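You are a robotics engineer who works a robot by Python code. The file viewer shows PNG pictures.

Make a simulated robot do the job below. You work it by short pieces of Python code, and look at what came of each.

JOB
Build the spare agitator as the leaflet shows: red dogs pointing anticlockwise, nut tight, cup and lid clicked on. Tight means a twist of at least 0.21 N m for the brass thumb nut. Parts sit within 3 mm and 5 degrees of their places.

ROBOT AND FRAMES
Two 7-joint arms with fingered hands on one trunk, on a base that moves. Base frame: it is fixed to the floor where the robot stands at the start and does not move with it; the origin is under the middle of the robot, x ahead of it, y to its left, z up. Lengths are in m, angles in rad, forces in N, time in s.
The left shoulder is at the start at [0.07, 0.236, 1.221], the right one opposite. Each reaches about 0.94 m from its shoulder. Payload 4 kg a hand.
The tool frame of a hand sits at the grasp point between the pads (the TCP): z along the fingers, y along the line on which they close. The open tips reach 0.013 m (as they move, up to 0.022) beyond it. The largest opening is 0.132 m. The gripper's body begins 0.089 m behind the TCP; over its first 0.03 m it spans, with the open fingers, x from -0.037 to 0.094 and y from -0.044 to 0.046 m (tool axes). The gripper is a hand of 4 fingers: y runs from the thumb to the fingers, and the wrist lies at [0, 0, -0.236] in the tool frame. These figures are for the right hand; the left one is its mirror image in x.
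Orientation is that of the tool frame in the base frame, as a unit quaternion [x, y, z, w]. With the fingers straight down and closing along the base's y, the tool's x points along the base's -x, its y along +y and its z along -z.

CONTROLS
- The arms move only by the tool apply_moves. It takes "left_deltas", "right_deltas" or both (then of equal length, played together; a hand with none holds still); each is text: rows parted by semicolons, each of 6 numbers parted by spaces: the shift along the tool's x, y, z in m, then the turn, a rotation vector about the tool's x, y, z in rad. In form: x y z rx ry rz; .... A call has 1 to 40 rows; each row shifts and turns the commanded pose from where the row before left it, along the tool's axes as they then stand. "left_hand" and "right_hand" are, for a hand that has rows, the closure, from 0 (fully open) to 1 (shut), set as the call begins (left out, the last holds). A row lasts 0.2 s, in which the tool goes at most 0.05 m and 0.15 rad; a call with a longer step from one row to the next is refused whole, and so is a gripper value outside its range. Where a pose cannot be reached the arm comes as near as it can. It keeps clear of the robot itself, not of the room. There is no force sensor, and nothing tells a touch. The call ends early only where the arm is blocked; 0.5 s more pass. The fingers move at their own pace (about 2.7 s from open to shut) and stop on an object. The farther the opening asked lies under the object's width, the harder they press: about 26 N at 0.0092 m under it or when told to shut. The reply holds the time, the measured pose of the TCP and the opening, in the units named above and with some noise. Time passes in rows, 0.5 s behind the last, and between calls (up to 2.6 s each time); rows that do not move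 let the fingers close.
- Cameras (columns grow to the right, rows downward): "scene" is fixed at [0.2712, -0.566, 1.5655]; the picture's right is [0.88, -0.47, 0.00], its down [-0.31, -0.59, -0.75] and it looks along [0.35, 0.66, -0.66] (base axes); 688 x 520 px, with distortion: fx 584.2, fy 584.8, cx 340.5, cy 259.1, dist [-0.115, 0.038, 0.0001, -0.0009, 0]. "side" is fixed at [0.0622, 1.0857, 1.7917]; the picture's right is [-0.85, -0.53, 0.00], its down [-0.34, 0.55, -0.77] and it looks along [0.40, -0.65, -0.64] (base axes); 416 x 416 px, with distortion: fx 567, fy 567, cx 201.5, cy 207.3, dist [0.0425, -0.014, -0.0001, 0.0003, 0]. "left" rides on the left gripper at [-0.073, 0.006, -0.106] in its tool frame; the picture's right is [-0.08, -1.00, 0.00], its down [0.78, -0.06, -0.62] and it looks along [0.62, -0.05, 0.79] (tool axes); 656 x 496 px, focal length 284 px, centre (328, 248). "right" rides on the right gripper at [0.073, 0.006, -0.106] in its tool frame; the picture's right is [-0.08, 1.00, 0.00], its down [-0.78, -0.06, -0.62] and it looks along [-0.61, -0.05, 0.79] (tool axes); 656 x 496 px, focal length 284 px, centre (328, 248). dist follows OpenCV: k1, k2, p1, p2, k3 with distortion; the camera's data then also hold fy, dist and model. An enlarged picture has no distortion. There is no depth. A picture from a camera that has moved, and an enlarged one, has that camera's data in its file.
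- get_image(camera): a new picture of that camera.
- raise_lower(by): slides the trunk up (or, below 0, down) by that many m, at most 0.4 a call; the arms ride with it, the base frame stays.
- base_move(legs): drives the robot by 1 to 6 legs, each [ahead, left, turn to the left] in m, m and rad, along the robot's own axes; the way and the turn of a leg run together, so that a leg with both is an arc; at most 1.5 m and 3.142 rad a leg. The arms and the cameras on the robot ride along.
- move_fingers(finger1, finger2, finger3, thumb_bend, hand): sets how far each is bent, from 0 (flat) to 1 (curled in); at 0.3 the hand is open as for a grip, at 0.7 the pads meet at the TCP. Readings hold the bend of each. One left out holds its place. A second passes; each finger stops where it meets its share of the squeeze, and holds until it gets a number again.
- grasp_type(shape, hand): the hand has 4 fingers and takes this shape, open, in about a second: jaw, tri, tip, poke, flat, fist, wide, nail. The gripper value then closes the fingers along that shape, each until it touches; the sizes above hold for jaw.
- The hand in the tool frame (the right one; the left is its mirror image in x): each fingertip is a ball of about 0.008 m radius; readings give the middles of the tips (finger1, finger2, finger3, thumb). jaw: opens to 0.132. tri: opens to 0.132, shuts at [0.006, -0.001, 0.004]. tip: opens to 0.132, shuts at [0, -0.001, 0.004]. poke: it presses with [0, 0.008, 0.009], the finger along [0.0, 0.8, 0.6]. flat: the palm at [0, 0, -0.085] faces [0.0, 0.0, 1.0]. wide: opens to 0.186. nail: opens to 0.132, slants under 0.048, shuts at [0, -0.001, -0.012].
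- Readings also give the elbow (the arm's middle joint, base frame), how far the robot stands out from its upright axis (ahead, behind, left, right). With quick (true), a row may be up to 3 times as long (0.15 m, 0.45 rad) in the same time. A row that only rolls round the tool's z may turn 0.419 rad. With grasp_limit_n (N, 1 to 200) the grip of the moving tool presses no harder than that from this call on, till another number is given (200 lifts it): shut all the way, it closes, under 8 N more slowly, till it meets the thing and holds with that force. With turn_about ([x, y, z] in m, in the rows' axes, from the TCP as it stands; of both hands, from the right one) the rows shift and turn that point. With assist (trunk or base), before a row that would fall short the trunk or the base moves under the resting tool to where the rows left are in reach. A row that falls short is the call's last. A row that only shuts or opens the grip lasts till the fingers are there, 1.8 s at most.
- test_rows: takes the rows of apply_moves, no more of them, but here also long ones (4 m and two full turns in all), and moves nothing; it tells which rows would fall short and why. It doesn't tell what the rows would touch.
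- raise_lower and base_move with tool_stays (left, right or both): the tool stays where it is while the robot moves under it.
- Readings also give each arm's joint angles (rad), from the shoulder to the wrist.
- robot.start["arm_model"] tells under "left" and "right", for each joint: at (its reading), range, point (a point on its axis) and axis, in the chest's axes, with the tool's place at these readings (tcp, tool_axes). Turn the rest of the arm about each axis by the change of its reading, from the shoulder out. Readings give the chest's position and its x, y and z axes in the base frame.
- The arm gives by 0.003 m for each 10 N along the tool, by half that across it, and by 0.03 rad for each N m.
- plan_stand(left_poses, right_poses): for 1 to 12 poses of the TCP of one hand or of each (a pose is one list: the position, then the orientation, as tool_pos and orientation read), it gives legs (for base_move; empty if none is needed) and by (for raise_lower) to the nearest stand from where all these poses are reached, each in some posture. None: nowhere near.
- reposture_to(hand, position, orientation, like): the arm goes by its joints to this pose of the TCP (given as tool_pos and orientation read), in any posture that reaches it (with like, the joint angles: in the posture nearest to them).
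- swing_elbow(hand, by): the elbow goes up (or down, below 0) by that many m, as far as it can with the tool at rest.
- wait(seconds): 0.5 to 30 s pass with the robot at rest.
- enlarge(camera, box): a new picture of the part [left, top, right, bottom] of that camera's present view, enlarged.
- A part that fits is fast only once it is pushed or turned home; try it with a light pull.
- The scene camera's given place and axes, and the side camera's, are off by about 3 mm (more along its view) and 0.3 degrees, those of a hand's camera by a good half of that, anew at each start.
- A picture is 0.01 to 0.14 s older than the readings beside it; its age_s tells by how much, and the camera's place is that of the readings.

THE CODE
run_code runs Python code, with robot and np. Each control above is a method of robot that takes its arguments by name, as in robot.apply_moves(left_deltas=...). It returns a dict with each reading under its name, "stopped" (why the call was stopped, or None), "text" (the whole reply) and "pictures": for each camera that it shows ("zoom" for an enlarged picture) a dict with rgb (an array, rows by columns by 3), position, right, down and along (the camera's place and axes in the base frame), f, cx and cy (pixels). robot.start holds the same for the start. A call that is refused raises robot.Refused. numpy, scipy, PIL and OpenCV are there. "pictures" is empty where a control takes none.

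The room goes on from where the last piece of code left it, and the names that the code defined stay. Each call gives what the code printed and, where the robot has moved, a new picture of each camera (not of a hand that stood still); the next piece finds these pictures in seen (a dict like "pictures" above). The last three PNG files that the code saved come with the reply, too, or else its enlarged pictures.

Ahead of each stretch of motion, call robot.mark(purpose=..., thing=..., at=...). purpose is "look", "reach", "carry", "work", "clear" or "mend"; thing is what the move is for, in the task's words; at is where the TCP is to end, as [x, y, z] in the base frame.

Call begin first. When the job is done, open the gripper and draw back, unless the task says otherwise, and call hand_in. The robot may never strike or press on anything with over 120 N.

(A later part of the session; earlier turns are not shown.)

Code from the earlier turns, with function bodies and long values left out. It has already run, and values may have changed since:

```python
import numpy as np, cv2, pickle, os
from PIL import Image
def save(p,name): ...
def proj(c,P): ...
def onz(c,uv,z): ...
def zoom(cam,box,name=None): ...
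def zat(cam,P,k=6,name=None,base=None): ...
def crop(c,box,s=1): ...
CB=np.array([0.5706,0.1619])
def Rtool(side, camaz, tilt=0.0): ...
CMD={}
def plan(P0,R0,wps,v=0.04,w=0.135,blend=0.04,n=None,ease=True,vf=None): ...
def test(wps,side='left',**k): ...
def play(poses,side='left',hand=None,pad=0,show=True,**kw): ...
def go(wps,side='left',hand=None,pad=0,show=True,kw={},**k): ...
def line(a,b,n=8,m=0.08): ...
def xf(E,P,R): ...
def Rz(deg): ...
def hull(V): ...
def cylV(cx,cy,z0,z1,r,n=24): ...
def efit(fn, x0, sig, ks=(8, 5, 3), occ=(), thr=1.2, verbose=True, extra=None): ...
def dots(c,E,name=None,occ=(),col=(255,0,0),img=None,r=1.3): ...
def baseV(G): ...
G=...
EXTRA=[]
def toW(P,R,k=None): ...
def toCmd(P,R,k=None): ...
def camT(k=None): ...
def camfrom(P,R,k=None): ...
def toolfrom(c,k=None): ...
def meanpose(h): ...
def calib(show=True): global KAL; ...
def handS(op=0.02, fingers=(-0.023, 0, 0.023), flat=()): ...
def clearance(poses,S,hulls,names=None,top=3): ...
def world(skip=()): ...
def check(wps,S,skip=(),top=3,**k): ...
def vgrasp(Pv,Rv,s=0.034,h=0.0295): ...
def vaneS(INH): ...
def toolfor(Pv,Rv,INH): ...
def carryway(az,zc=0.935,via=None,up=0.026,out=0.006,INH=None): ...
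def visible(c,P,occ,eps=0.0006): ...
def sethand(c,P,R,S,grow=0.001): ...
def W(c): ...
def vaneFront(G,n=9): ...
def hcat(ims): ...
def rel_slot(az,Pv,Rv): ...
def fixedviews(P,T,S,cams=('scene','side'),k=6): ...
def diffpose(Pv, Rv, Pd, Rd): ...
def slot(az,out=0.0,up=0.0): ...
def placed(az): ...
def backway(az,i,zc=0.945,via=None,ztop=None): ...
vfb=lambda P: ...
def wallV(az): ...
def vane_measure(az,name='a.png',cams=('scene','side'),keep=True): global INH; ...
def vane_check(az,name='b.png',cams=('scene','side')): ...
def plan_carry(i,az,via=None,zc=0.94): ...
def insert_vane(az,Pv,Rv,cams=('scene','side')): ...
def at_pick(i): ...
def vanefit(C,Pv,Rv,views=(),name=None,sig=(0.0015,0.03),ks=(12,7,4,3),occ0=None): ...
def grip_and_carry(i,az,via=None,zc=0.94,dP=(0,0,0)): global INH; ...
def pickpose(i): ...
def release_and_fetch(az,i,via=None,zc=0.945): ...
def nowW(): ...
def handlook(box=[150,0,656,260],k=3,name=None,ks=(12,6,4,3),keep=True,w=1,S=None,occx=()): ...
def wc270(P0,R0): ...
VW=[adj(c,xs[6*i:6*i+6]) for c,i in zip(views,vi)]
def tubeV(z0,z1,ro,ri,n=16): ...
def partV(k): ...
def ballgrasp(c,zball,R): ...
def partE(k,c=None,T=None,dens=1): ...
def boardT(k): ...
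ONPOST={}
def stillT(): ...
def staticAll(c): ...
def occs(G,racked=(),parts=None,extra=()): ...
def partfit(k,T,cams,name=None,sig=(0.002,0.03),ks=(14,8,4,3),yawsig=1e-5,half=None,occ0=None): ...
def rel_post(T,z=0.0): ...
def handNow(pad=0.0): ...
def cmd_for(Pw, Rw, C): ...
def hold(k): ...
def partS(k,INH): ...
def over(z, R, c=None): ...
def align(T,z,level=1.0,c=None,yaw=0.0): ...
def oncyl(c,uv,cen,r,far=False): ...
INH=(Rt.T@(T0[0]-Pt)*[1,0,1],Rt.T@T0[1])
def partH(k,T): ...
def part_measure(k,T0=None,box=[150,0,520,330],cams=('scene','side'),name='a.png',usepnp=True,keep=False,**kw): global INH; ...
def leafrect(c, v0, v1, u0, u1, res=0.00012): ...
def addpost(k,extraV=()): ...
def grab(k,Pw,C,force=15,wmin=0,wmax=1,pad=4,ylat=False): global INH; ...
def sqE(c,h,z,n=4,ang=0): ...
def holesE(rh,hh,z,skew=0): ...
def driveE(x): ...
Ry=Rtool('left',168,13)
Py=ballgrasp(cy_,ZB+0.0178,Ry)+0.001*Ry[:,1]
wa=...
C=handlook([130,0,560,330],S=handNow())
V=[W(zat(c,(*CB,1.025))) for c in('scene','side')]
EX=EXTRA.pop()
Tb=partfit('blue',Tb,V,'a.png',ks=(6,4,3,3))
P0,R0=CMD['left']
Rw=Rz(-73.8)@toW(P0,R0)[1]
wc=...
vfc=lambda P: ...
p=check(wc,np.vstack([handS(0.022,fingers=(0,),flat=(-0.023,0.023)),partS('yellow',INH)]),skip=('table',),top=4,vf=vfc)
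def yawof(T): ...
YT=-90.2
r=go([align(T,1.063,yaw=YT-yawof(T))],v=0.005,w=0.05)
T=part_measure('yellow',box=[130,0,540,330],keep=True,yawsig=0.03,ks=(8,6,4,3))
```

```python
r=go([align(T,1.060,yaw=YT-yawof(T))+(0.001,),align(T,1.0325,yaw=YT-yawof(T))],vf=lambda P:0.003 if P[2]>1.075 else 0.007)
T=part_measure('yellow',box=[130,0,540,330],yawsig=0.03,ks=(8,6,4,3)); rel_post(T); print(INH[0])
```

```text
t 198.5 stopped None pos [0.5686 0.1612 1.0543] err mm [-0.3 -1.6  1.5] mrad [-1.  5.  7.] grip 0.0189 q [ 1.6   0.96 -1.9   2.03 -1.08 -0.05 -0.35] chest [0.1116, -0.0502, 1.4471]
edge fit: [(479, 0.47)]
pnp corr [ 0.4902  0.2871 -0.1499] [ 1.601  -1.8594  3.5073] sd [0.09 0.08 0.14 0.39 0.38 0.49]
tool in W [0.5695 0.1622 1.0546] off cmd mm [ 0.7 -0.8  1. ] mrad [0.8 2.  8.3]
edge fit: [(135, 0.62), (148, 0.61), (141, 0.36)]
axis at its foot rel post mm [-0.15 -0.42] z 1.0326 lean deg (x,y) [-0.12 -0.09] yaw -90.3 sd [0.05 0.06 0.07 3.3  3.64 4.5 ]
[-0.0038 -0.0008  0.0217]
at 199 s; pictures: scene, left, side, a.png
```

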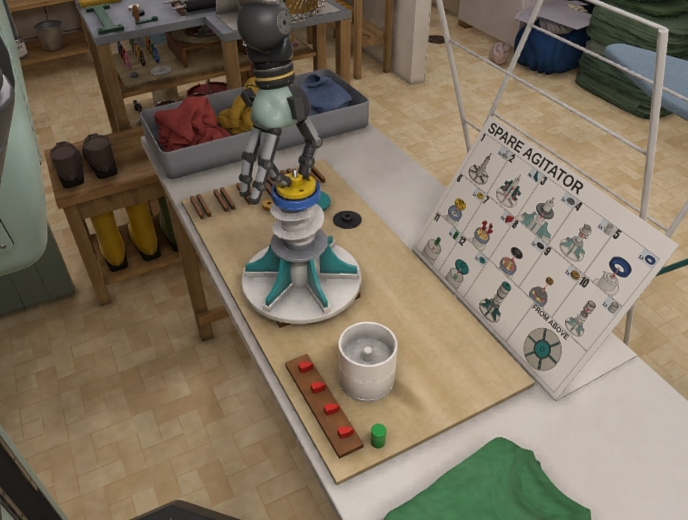

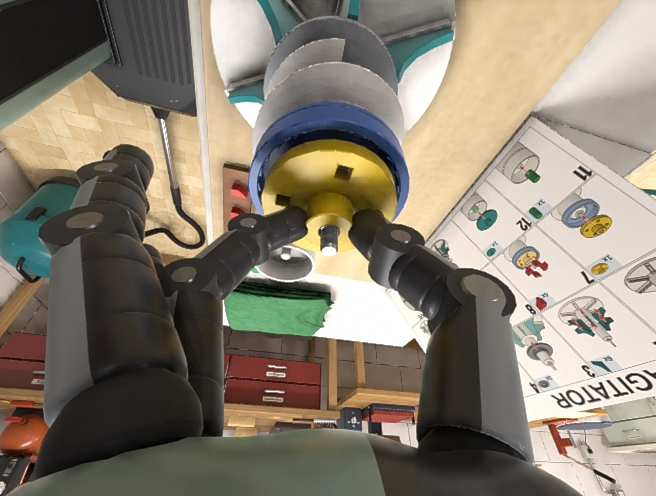

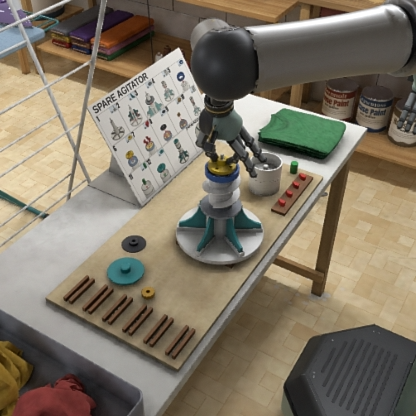

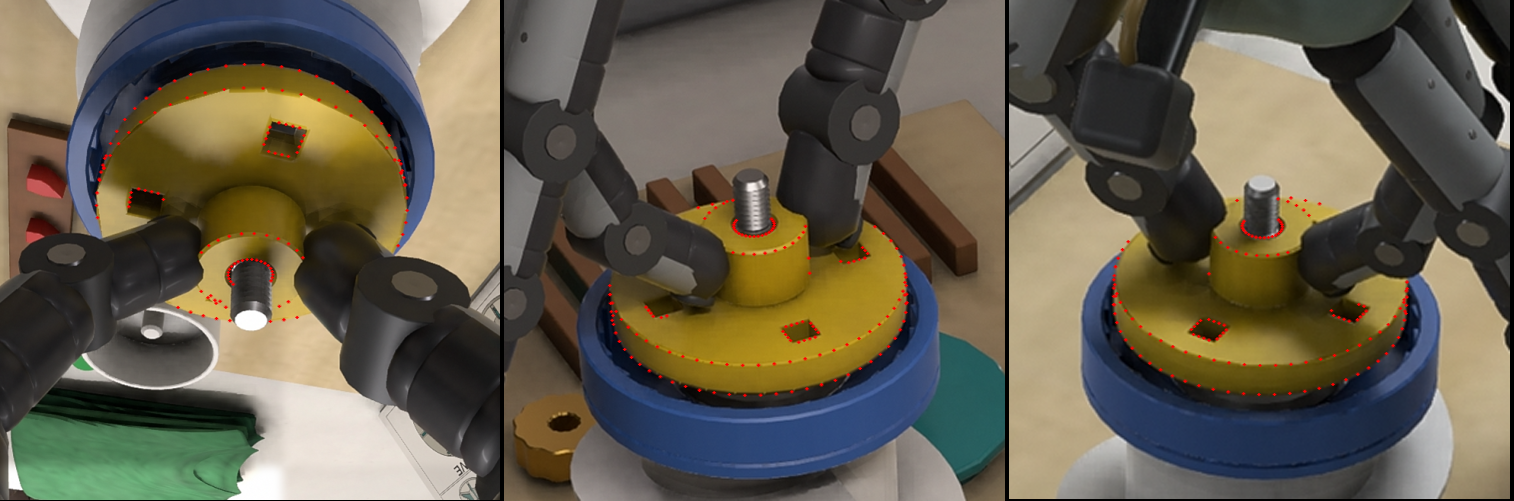

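```python
r=go([align(T,1.0185,yaw=YT-yawof(T),level=0.3)],v=0.0035)
T=part_measure('yellow',box=[130,0,540,330],yawsig=0.03,ks=(8,6,4,3)); rel_post(T); print(INH[0])
```

```text
t 199.9 stopped None pos [0.5697 0.1622 1.041 ] err mm [ 0.6 -1.1  2.3] mrad [2. 2. 3.] grip 0.0188 q [ 1.6   0.95 -1.95  2.01 -1.04 -0.06 -0.36] chest [0.1113, -0.0504, 1.447]
edge fit: [(474, 0.49)]
pnp corr [-0.1523  0.0293  0.4004] [-0.4123 -2.3193  4.9203] sd [0.08 0.08 0.13 0.37 0.35 0.5 ]
tool in W [0.5699 0.1627 1.0419] off cmd mm [ 1.  -0.8  2.3] mrad [ 1.3 -0.9  7.3]
edge fit: [(36, 0.62), (33, 0.67), (35, 0.43)]
axis at its foot rel post mm [ 0.54 -0.35] z 1.0199 lean deg (x,y) [-0.86  0.94] yaw -90.5 sd [ 0.17  0.22  0.12 14.53 17.5  30.  ]
[-0.0034 -0.0009  0.0218]
at 200 s; pictures: scene, left, side, a.png
```

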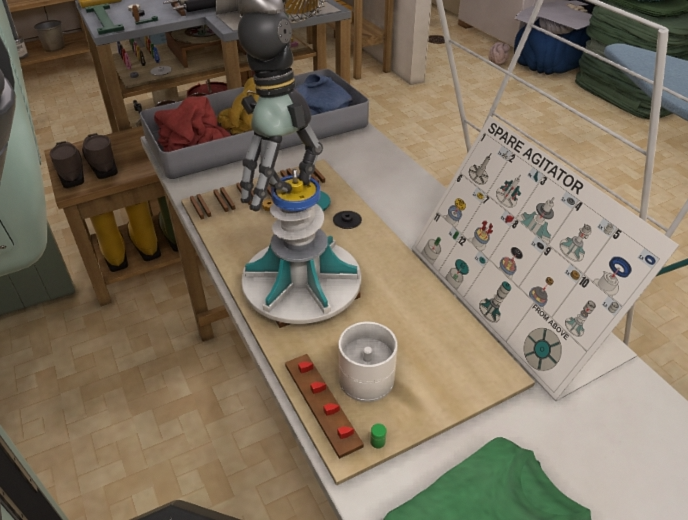

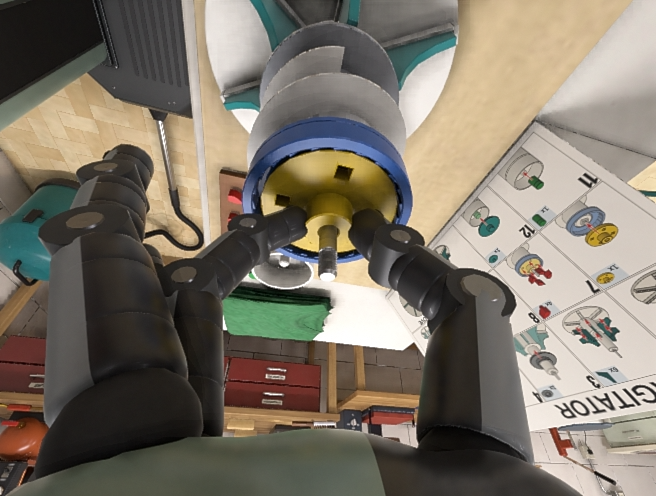

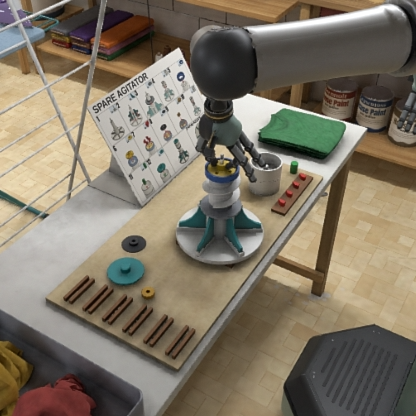

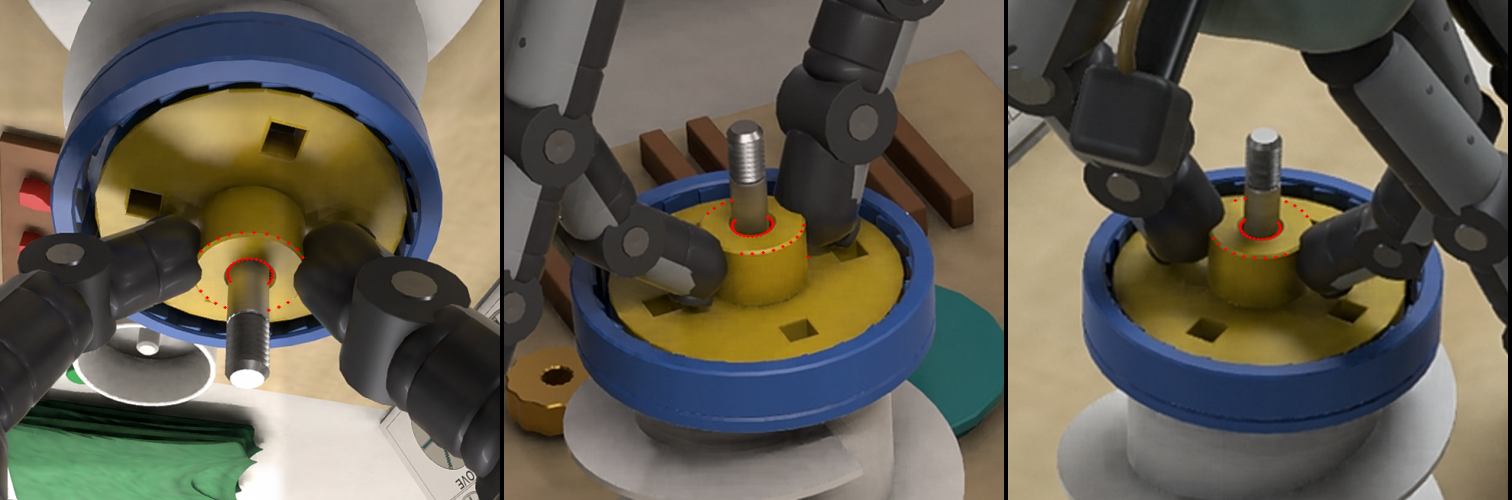

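```python
ONPOST['yellow']=(np.array([G['cx'],G['cy'],1.020]),Rz(-90.3)); addpost('yellow')
def occs(G,racked=(),parts=None,extra=()):
    H=[hull(v) for v in baseV(G)+list(extra)[:24]]
    for k,T in stillT().items(): H+=partH(k,T)
    if 'auger' in ONPOST: H.append(hull(xf(cylV(0,0,0.01,0.064,0.042),*ONPOST['auger'])))
    return H
DG=dict(w0=0.0045,w1=0.0055,l1=0.010,L=0.023,h=0.0135)
def dogprof(D): return np.array([[0,-D['w0']],[D['l1'],-D['w1']],[D['L'],0],[D['l1'],D['w1']],[0,D['w0']]])
def dogE(D,n=5):
    # local: origin at the tail's middle, under the body; x toward the tip
    p=dogprof(D); E=[]
    for i in range(5):
        a,b_=p[i],p[(i+1)%5]
        E+=[line((*a,D['h']),(*b_,D['h']),n,0.15),line((*a,0),(*b_,0),n,0.15),line((*a,0),(*a,D['h']),n,0.15)]
    return np.vstack(E)
def dogV(D): return np.array([[*q,z] for q in dogprof(D) for z in(0,D['h'])])
DY=[-0.0300,-0.0752,-0.1203,-0.165]; dk=list(DG)
x0=np.r_[[DG[k] for k in dk],0.8235,np.ravel([[0.4778,y,0] for y in DY])]
def fn(x):
    D=dict(zip(dk,x[:5])); E=np.vstack([xf(dogE(D),np.array([x[6+3*i],x[7+3*i],x[5]]),Rz(x[8+3*i])) for i in range(4)])
    return [(c,E) for c in (VW[0],VW[2],VW[3],VW[4],VW[5])]
x=x0
for it in range(2):
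    D=dict(zip(dk,x[:5])); oc=[hull(xf(dogV(D),np.array([x[6+3*i],x[7+3*i],x[5]]),Rz(x[8+3*i]))) for i in range(4)]
    x=efit(fn,x,np.r_[[0.001]*5,0.0005,[0.001,0.001,2]*4],(6,4,3) if it==0 else (3,2),oc)
DG=dict(zip(dk,x[:5])); print(DG,x[5],x[6:].reshape(4,3))
DOGT=[(np.array([x[6+3*i],x[7+3*i],x[5]]),Rz(x[8+3*i])) for i in range(4)]
ims=[]
for c in (VW[0],VW[4],VW[5]):
    u=proj(c,DOGT[0][0]+[0.01,0,0.007])[0]; h=0.02*c['f']/np.linalg.norm(DOGT[0][0]-c['position']); ims.append(dots(crop(c,np.r_[u-h,u+h],220/h),fn(x)[0][1],None,oc,col=(0,255,0),r=1.2))
save(hcat(ims),'a.png')
Z=W(zoom('scene',[480,190,540,235])); save(leafrect(Z,0.128,0.152,0.135,0.17,0.00004),'b.png')
```

```text
edge fit: [(66, 1.13), (123, 0.78), (124, 0.83), (66, 1.37), (115, 0.85)]
edge fit: [(96, 0.73), (123, 0.68), (118, 0.66), (66, 0.73), (93, 0.57)]
{'w0': np.float64(0.003749225790341569), 'w1': np.float64(0.0017813289343779437), 'l1': np.float64(0.008945884082255494), 'L': np.float64(0.021584570063844274), 'h': np.float64(0.013745199577451175)} 0.8229423702517166 [[ 0.4796 -0.0299 -0.4519]
 [ 0.4795 -0.0746 -0.7138]
 [ 0.4793 -0.1197 -0.388 ]
 [ 0.4791 -0.1649  0.3092]]
at 200 s; pictures: a.png, b.png
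```

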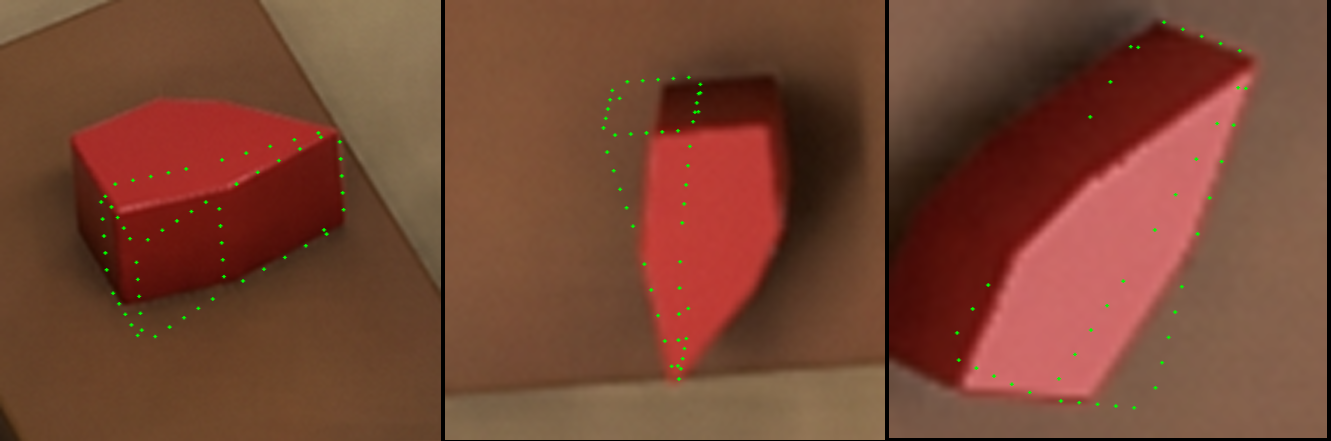

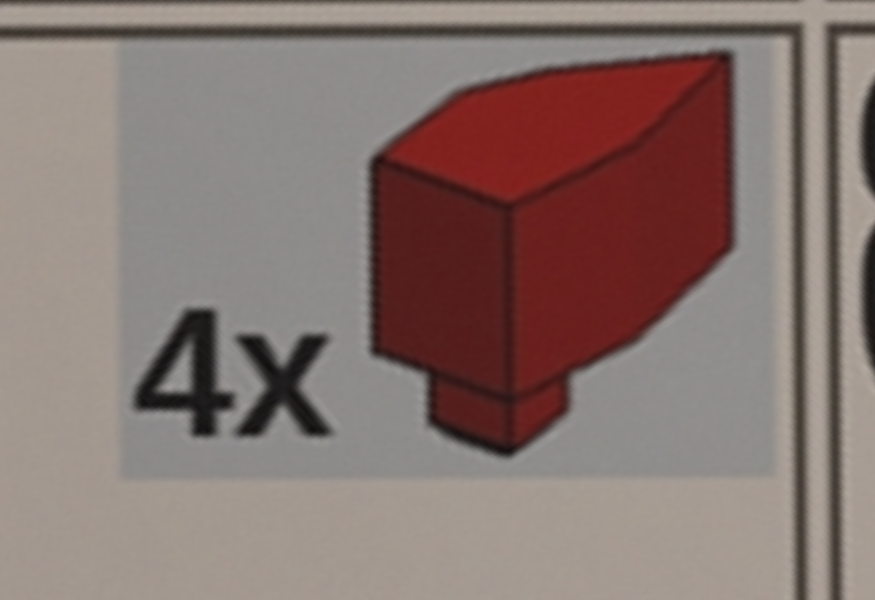

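```python
names=['Rtool','ballgrasp','plan','go','play','shift','grip','test','check','handS','handNow','partS','clearance','world','branchA','fm','note','zoom','zat','mosaic','W','handlook','toolfrom','nowW','fixedviews','efit','dots','crop','hcat','tri','onz','proj','line','ring','xf','Rz','hull','occs','leafrect','boardT','addpost','hold','grab','over','part_measure','partfit','rel_post','align','yawof','diffpose','calib','toW','toCmd']
print(type(VW),len(VW),[ (v.get('rgb').shape, round(v['f'])) for v in VW])
print(DG)
for k in DOGT: print(k,DOGT[k]) if isinstance(DOGT,dict) else None
sc_=robot.get_image(camera='scene')['pictures']['scene']
Image.fromarray(sc_['rgb']).resize((1376,1040),Image.LANCZOS).save('a.png')
sd_=robot.get_image(camera='side')['pictures']['side']
Image.fromarray(sd_['rgb']).resize((832,832),Image.LANCZOS).save('b.png')
l_=robot.get_image(camera='left')['pictures']['left']
Image.fromarray(l_['rgb']).resize((1312,992),Image.LANCZOS).save('c.png')
```

```text
<class 'list'> 6 [((2401, 2678, 3), 3505), ((981, 698, 3), 3505), ((1472, 1826, 3), 3402), ((1121, 1120, 3), 3402), ((953, 1925, 3), 1138), ((952, 1825, 3), 1138)]
{'w0': np.float64(0.003749225790341569), 'w1': np.float64(0.0017813289343779437), 'l1': np.float64(0.008945884082255494), 'L': np.float64(0.021584570063844274), 'h': np.float64(0.013745199577451175)}
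at 200 s; pictures: a.png, b.png, c.png
```

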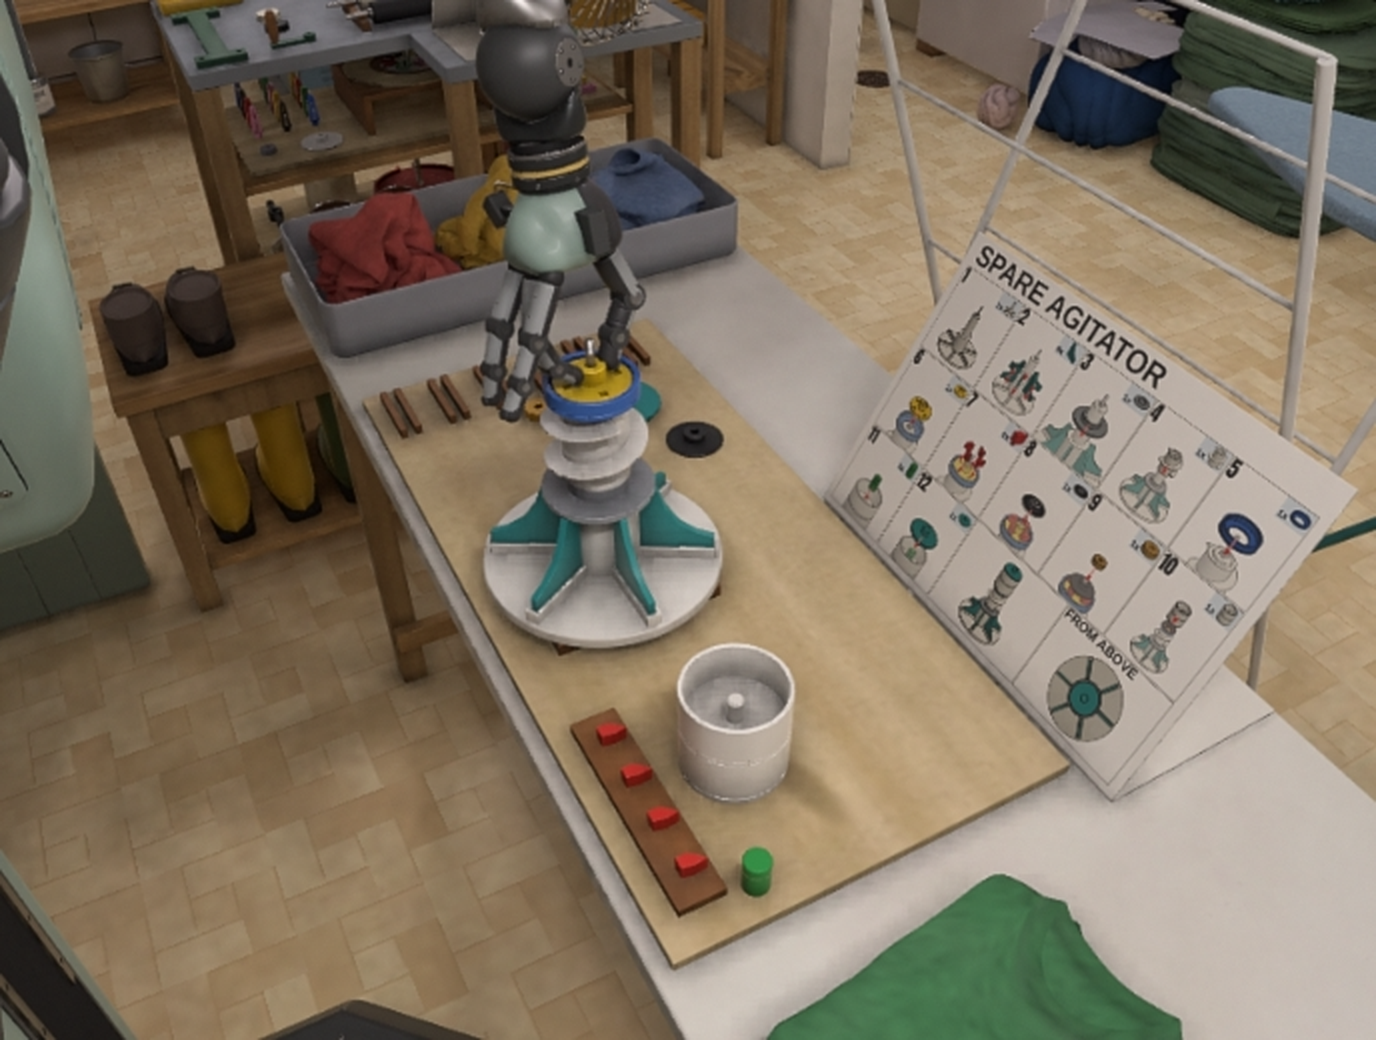

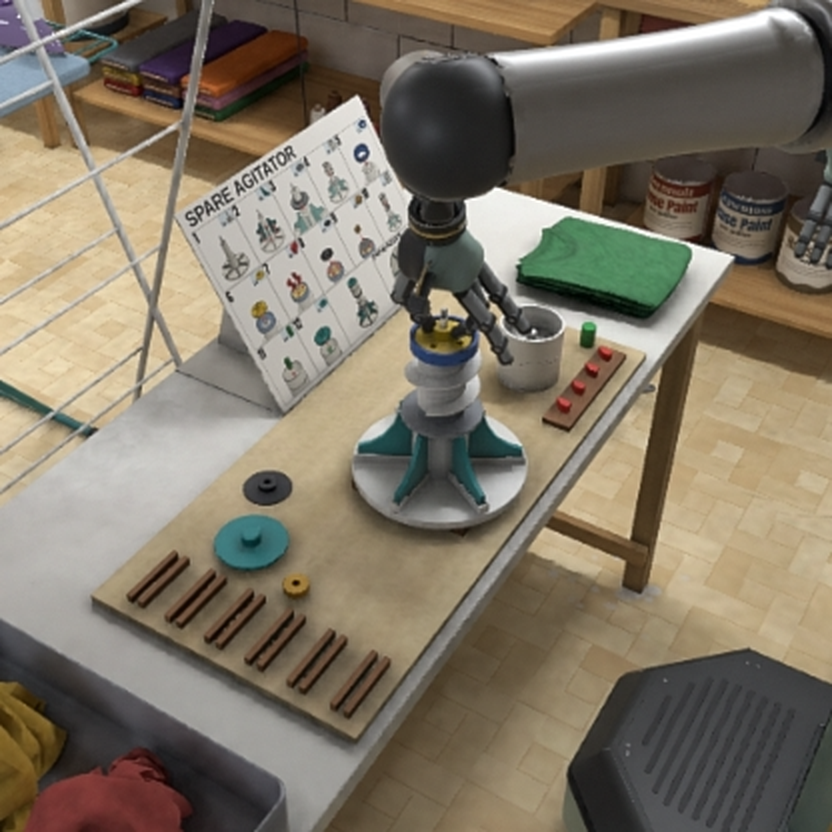

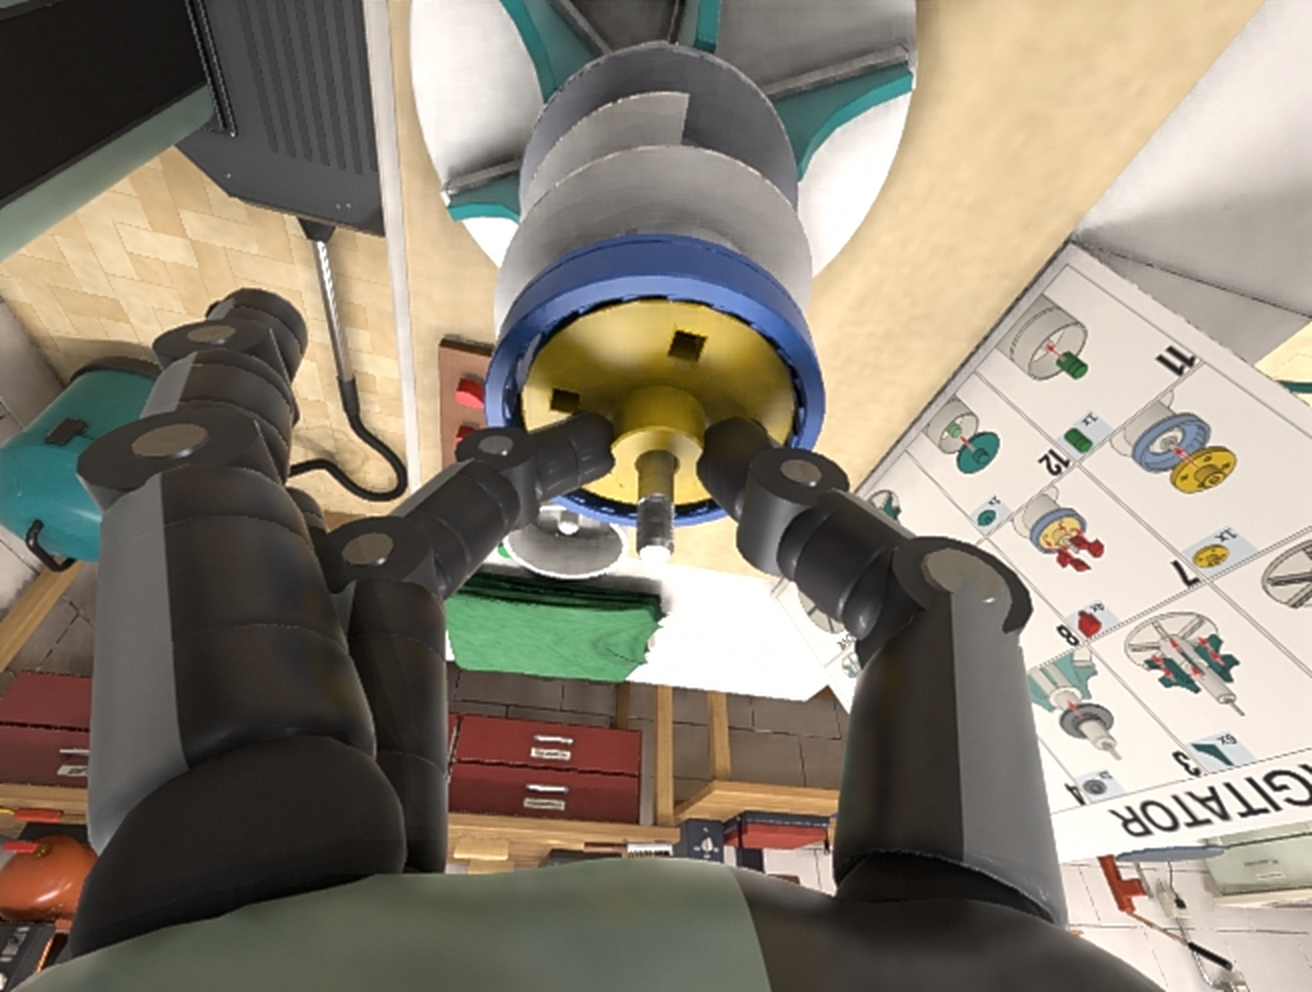

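```python
za=zoom('left',[510,255,570,300]); zb=zoom('left',[525,295,565,325]); zc=zoom('scene',[490,240,535,285]); zd=zoom('scene',[465,208,520,255])
print([z_['rgb'].shape for z_ in (za,zb,zc,zd)])
def im_(z_,h=520): 
    I=Image.fromarray(z_['rgb']); return I.resize((int(I.width*h/I.height),h),Image.LANCZOS)
def row(Is):
    Wd=sum(i.width for i in Is); H=max(i.height for i in Is); O=Image.new('RGB',(Wd,H)); x=0
    for i in Is: O.paste(i,(x,0)); x+=i.width
    return O
row([im_(za).rotate(200),im_(zb).rotate(200)]).save('a.png')
row([im_(zc),im_(zd)]).save('b.png')
Zd1=W(zat('scene',np.array([0.49,-0.142,0.83]),k=6))
Zd2=W(zat('scene',np.array([0.49,-0.052,0.83]),k=6))
print(Zd1['rgb'].shape)
row([im_(Zd1,700),im_(Zd2,700)]).save('c.png')
```

```text
[(496, 656, 3), (496, 656, 3), (516, 688, 3), (516, 688, 3)]
(516, 688, 3)
at 200 s; pictures: a.png, b.png, c.png
```

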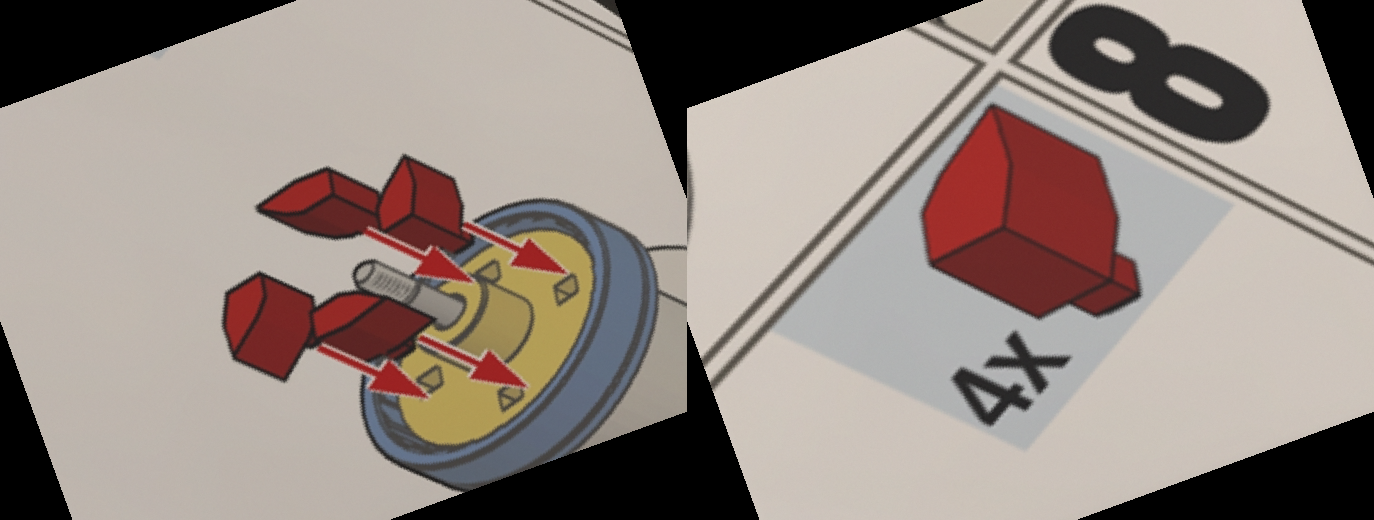

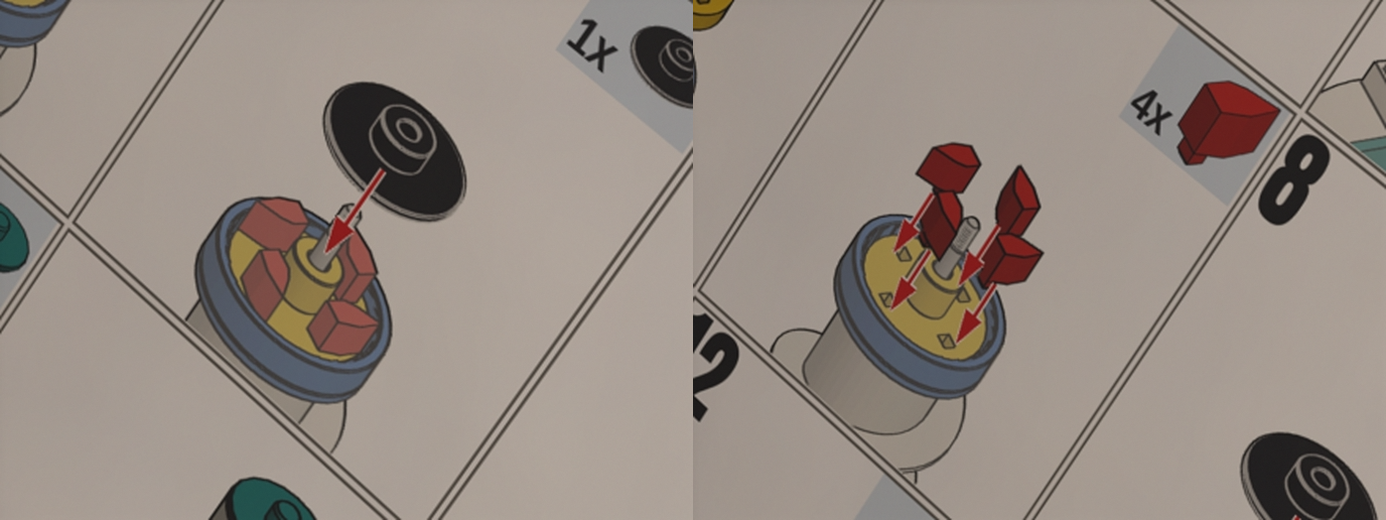

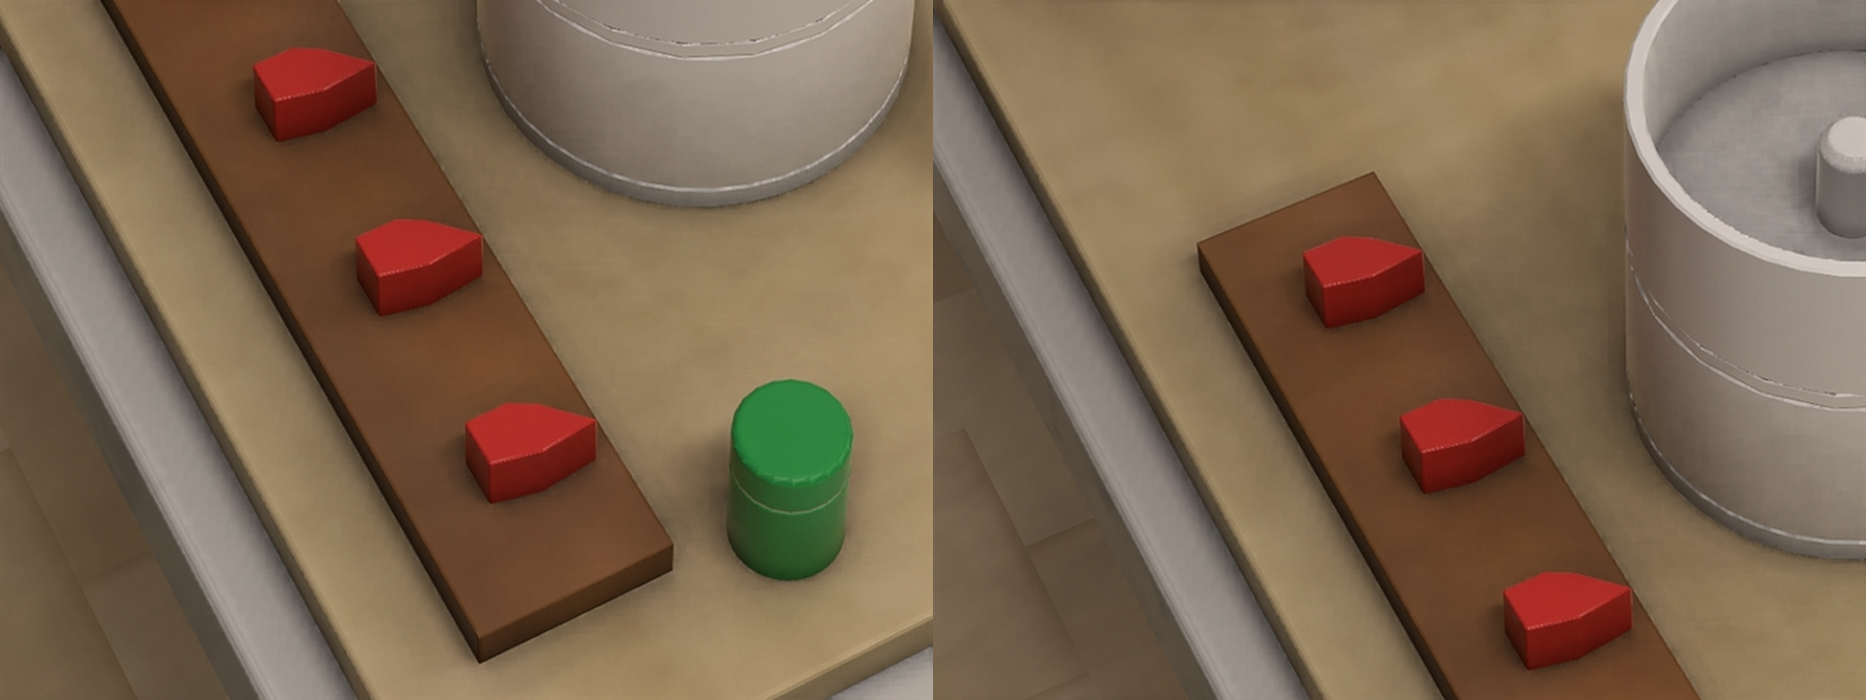

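```python
def up(c,P,half=70,s=6):
    uv=np.array(proj(c,np.array(P))).reshape(-1)[:2]; x0_,y0_=int(uv[0]-half),int(uv[1]-half)
    I=Image.fromarray(c['rgb']).crop((x0_,y0_,x0_+2*half,y0_+2*half)).resize((2*half*s,2*half*s),Image.BICUBIC)
    return I,(x0_,y0_,s)
I1,o1=up(Zd1,[0.49,-0.163,0.831],65,7)
Zs1=W(zat('side',np.array([0.49,-0.097,0.83]),k=6))
print(Zs1['rgb'].shape)
I2,o2=up(Zs1,[0.49,-0.028,0.831],45,10)
row([I1,I2]).save('a.png'); print(o1,o2)
Image.fromarray(Zs1['rgb']).resize((832,832),Image.BICUBIC).save('b.png')
```

```text
(416, 416, 3)
(332, 269, 7) (83, 242, 10)
at 200 s; pictures: a.png, b.png
```

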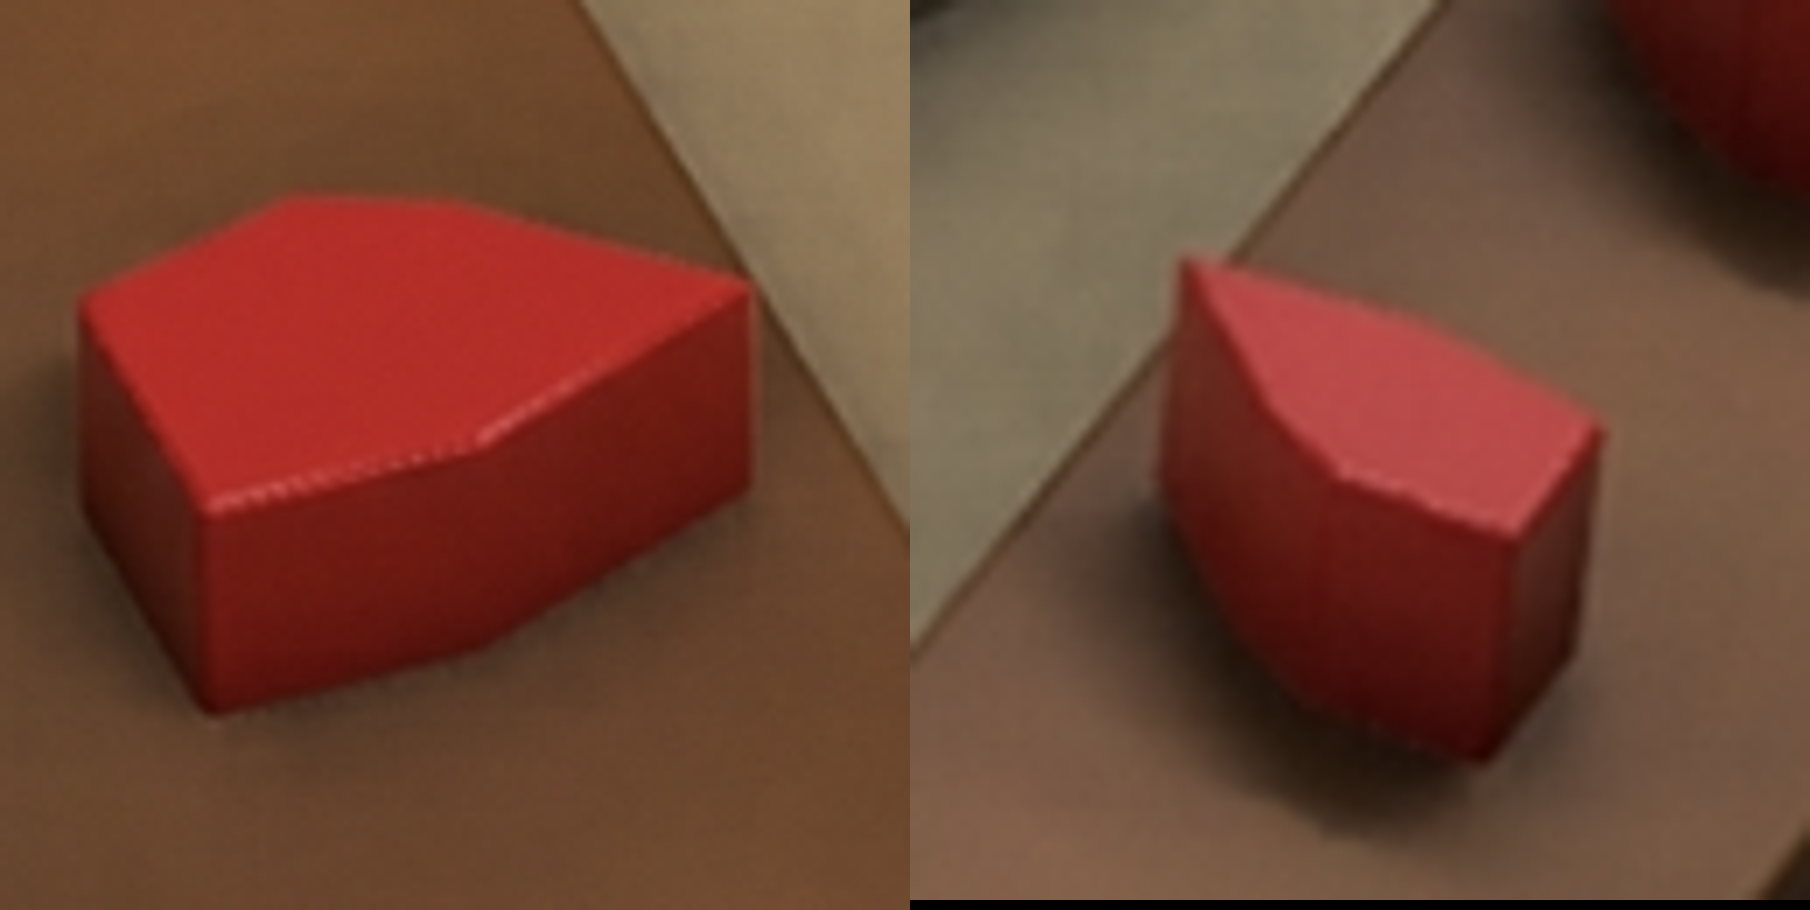

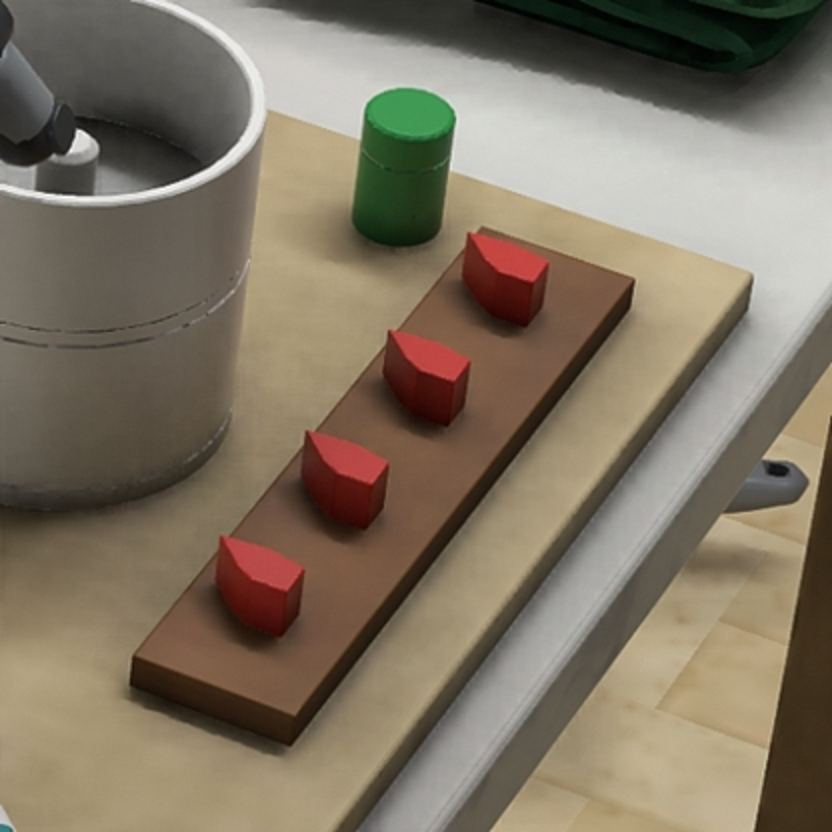

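```python
def back(o,uv,dx=0): return np.array([(uv[0]-dx+0.5)/o[2]+o[0]-0.5,(uv[1]+0.5)/o[2]+o[1]-0.5])
for zt in (0.8367,):
    print('scene')
    for uv in [(207,512),(478,447),(752,287),(462,203),(288,196),(78,300)]:
        print(np.round(onz(Zd1,back(o1,uv),zt),4))
    for uv in [(212,717),(482,648),(750,490)]:
        print(' b',np.round(onz(Zd1,back(o1,uv),0.8228),4))
    print('side')
    for uv in [(1605,425),(1420,320),(1185,256),(1270,412),(1340,475),(1520,540)]:
        print(np.round(onz(Zs1,back(o2,uv,910),zt),4))
import dis
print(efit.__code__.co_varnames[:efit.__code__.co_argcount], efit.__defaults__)
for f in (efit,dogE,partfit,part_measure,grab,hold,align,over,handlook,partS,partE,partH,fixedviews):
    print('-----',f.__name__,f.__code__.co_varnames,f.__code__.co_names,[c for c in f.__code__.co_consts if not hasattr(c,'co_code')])
```

```text
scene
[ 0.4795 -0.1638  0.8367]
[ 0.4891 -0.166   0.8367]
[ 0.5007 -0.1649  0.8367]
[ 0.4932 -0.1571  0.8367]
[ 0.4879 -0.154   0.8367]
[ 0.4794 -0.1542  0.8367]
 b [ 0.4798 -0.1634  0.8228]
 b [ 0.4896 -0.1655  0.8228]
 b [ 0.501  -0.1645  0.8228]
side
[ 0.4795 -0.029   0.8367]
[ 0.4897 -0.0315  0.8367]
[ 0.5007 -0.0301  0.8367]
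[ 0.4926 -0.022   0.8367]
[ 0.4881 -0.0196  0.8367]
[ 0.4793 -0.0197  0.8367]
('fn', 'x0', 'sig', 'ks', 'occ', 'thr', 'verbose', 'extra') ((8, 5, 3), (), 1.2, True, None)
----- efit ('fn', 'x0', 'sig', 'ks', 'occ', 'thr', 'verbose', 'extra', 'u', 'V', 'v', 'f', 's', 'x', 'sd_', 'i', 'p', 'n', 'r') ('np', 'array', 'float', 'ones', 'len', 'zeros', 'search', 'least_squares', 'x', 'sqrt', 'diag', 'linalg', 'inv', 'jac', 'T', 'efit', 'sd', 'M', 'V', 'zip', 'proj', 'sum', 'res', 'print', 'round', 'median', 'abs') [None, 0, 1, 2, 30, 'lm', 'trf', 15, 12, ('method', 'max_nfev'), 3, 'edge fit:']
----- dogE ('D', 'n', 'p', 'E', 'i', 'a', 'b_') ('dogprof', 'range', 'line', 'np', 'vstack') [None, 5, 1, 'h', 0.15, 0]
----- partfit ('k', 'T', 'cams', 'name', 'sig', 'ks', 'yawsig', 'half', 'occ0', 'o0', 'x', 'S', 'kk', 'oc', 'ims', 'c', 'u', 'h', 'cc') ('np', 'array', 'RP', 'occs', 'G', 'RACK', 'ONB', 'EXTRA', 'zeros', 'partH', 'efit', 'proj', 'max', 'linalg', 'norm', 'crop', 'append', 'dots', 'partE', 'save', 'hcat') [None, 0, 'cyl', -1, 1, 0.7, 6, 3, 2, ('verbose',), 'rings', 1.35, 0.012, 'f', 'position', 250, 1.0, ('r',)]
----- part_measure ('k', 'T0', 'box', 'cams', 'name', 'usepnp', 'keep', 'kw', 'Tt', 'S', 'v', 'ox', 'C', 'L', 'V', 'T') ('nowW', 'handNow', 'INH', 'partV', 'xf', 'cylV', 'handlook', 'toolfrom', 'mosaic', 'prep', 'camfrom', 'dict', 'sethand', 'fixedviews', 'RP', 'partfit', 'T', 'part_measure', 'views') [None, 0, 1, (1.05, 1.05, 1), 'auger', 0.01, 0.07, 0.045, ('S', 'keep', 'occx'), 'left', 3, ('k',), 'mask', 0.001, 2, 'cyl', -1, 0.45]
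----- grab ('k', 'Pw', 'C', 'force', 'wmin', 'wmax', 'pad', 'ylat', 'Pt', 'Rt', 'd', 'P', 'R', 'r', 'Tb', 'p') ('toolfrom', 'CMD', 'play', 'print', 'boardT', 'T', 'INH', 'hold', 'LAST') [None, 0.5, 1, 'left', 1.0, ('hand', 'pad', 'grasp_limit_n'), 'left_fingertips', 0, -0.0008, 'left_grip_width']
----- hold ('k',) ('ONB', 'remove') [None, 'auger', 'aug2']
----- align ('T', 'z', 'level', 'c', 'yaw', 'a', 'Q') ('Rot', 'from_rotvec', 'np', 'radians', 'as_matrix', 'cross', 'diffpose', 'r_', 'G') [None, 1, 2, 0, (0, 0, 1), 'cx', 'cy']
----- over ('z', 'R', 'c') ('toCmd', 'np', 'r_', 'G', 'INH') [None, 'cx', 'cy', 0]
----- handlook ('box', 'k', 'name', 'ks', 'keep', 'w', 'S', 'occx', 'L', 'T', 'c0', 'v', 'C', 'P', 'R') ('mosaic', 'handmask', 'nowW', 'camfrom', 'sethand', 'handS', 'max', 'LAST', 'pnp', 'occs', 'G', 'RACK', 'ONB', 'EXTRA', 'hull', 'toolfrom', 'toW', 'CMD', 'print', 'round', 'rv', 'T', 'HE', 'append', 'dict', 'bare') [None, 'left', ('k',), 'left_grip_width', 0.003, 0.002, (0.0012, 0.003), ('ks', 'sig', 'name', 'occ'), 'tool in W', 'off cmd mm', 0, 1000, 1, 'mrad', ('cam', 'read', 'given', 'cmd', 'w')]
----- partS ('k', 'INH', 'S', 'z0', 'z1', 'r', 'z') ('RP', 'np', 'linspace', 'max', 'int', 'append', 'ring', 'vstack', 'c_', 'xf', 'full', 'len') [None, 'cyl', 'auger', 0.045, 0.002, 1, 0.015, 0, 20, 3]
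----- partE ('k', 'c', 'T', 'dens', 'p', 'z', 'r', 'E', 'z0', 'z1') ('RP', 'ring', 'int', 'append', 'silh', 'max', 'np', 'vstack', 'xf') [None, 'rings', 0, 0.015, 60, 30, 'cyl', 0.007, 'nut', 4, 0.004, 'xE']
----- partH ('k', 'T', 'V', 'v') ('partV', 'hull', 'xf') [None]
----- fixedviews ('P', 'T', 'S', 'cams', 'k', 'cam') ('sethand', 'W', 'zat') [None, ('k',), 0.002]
at 200 s; pictures: none, as the robot has not moved
```

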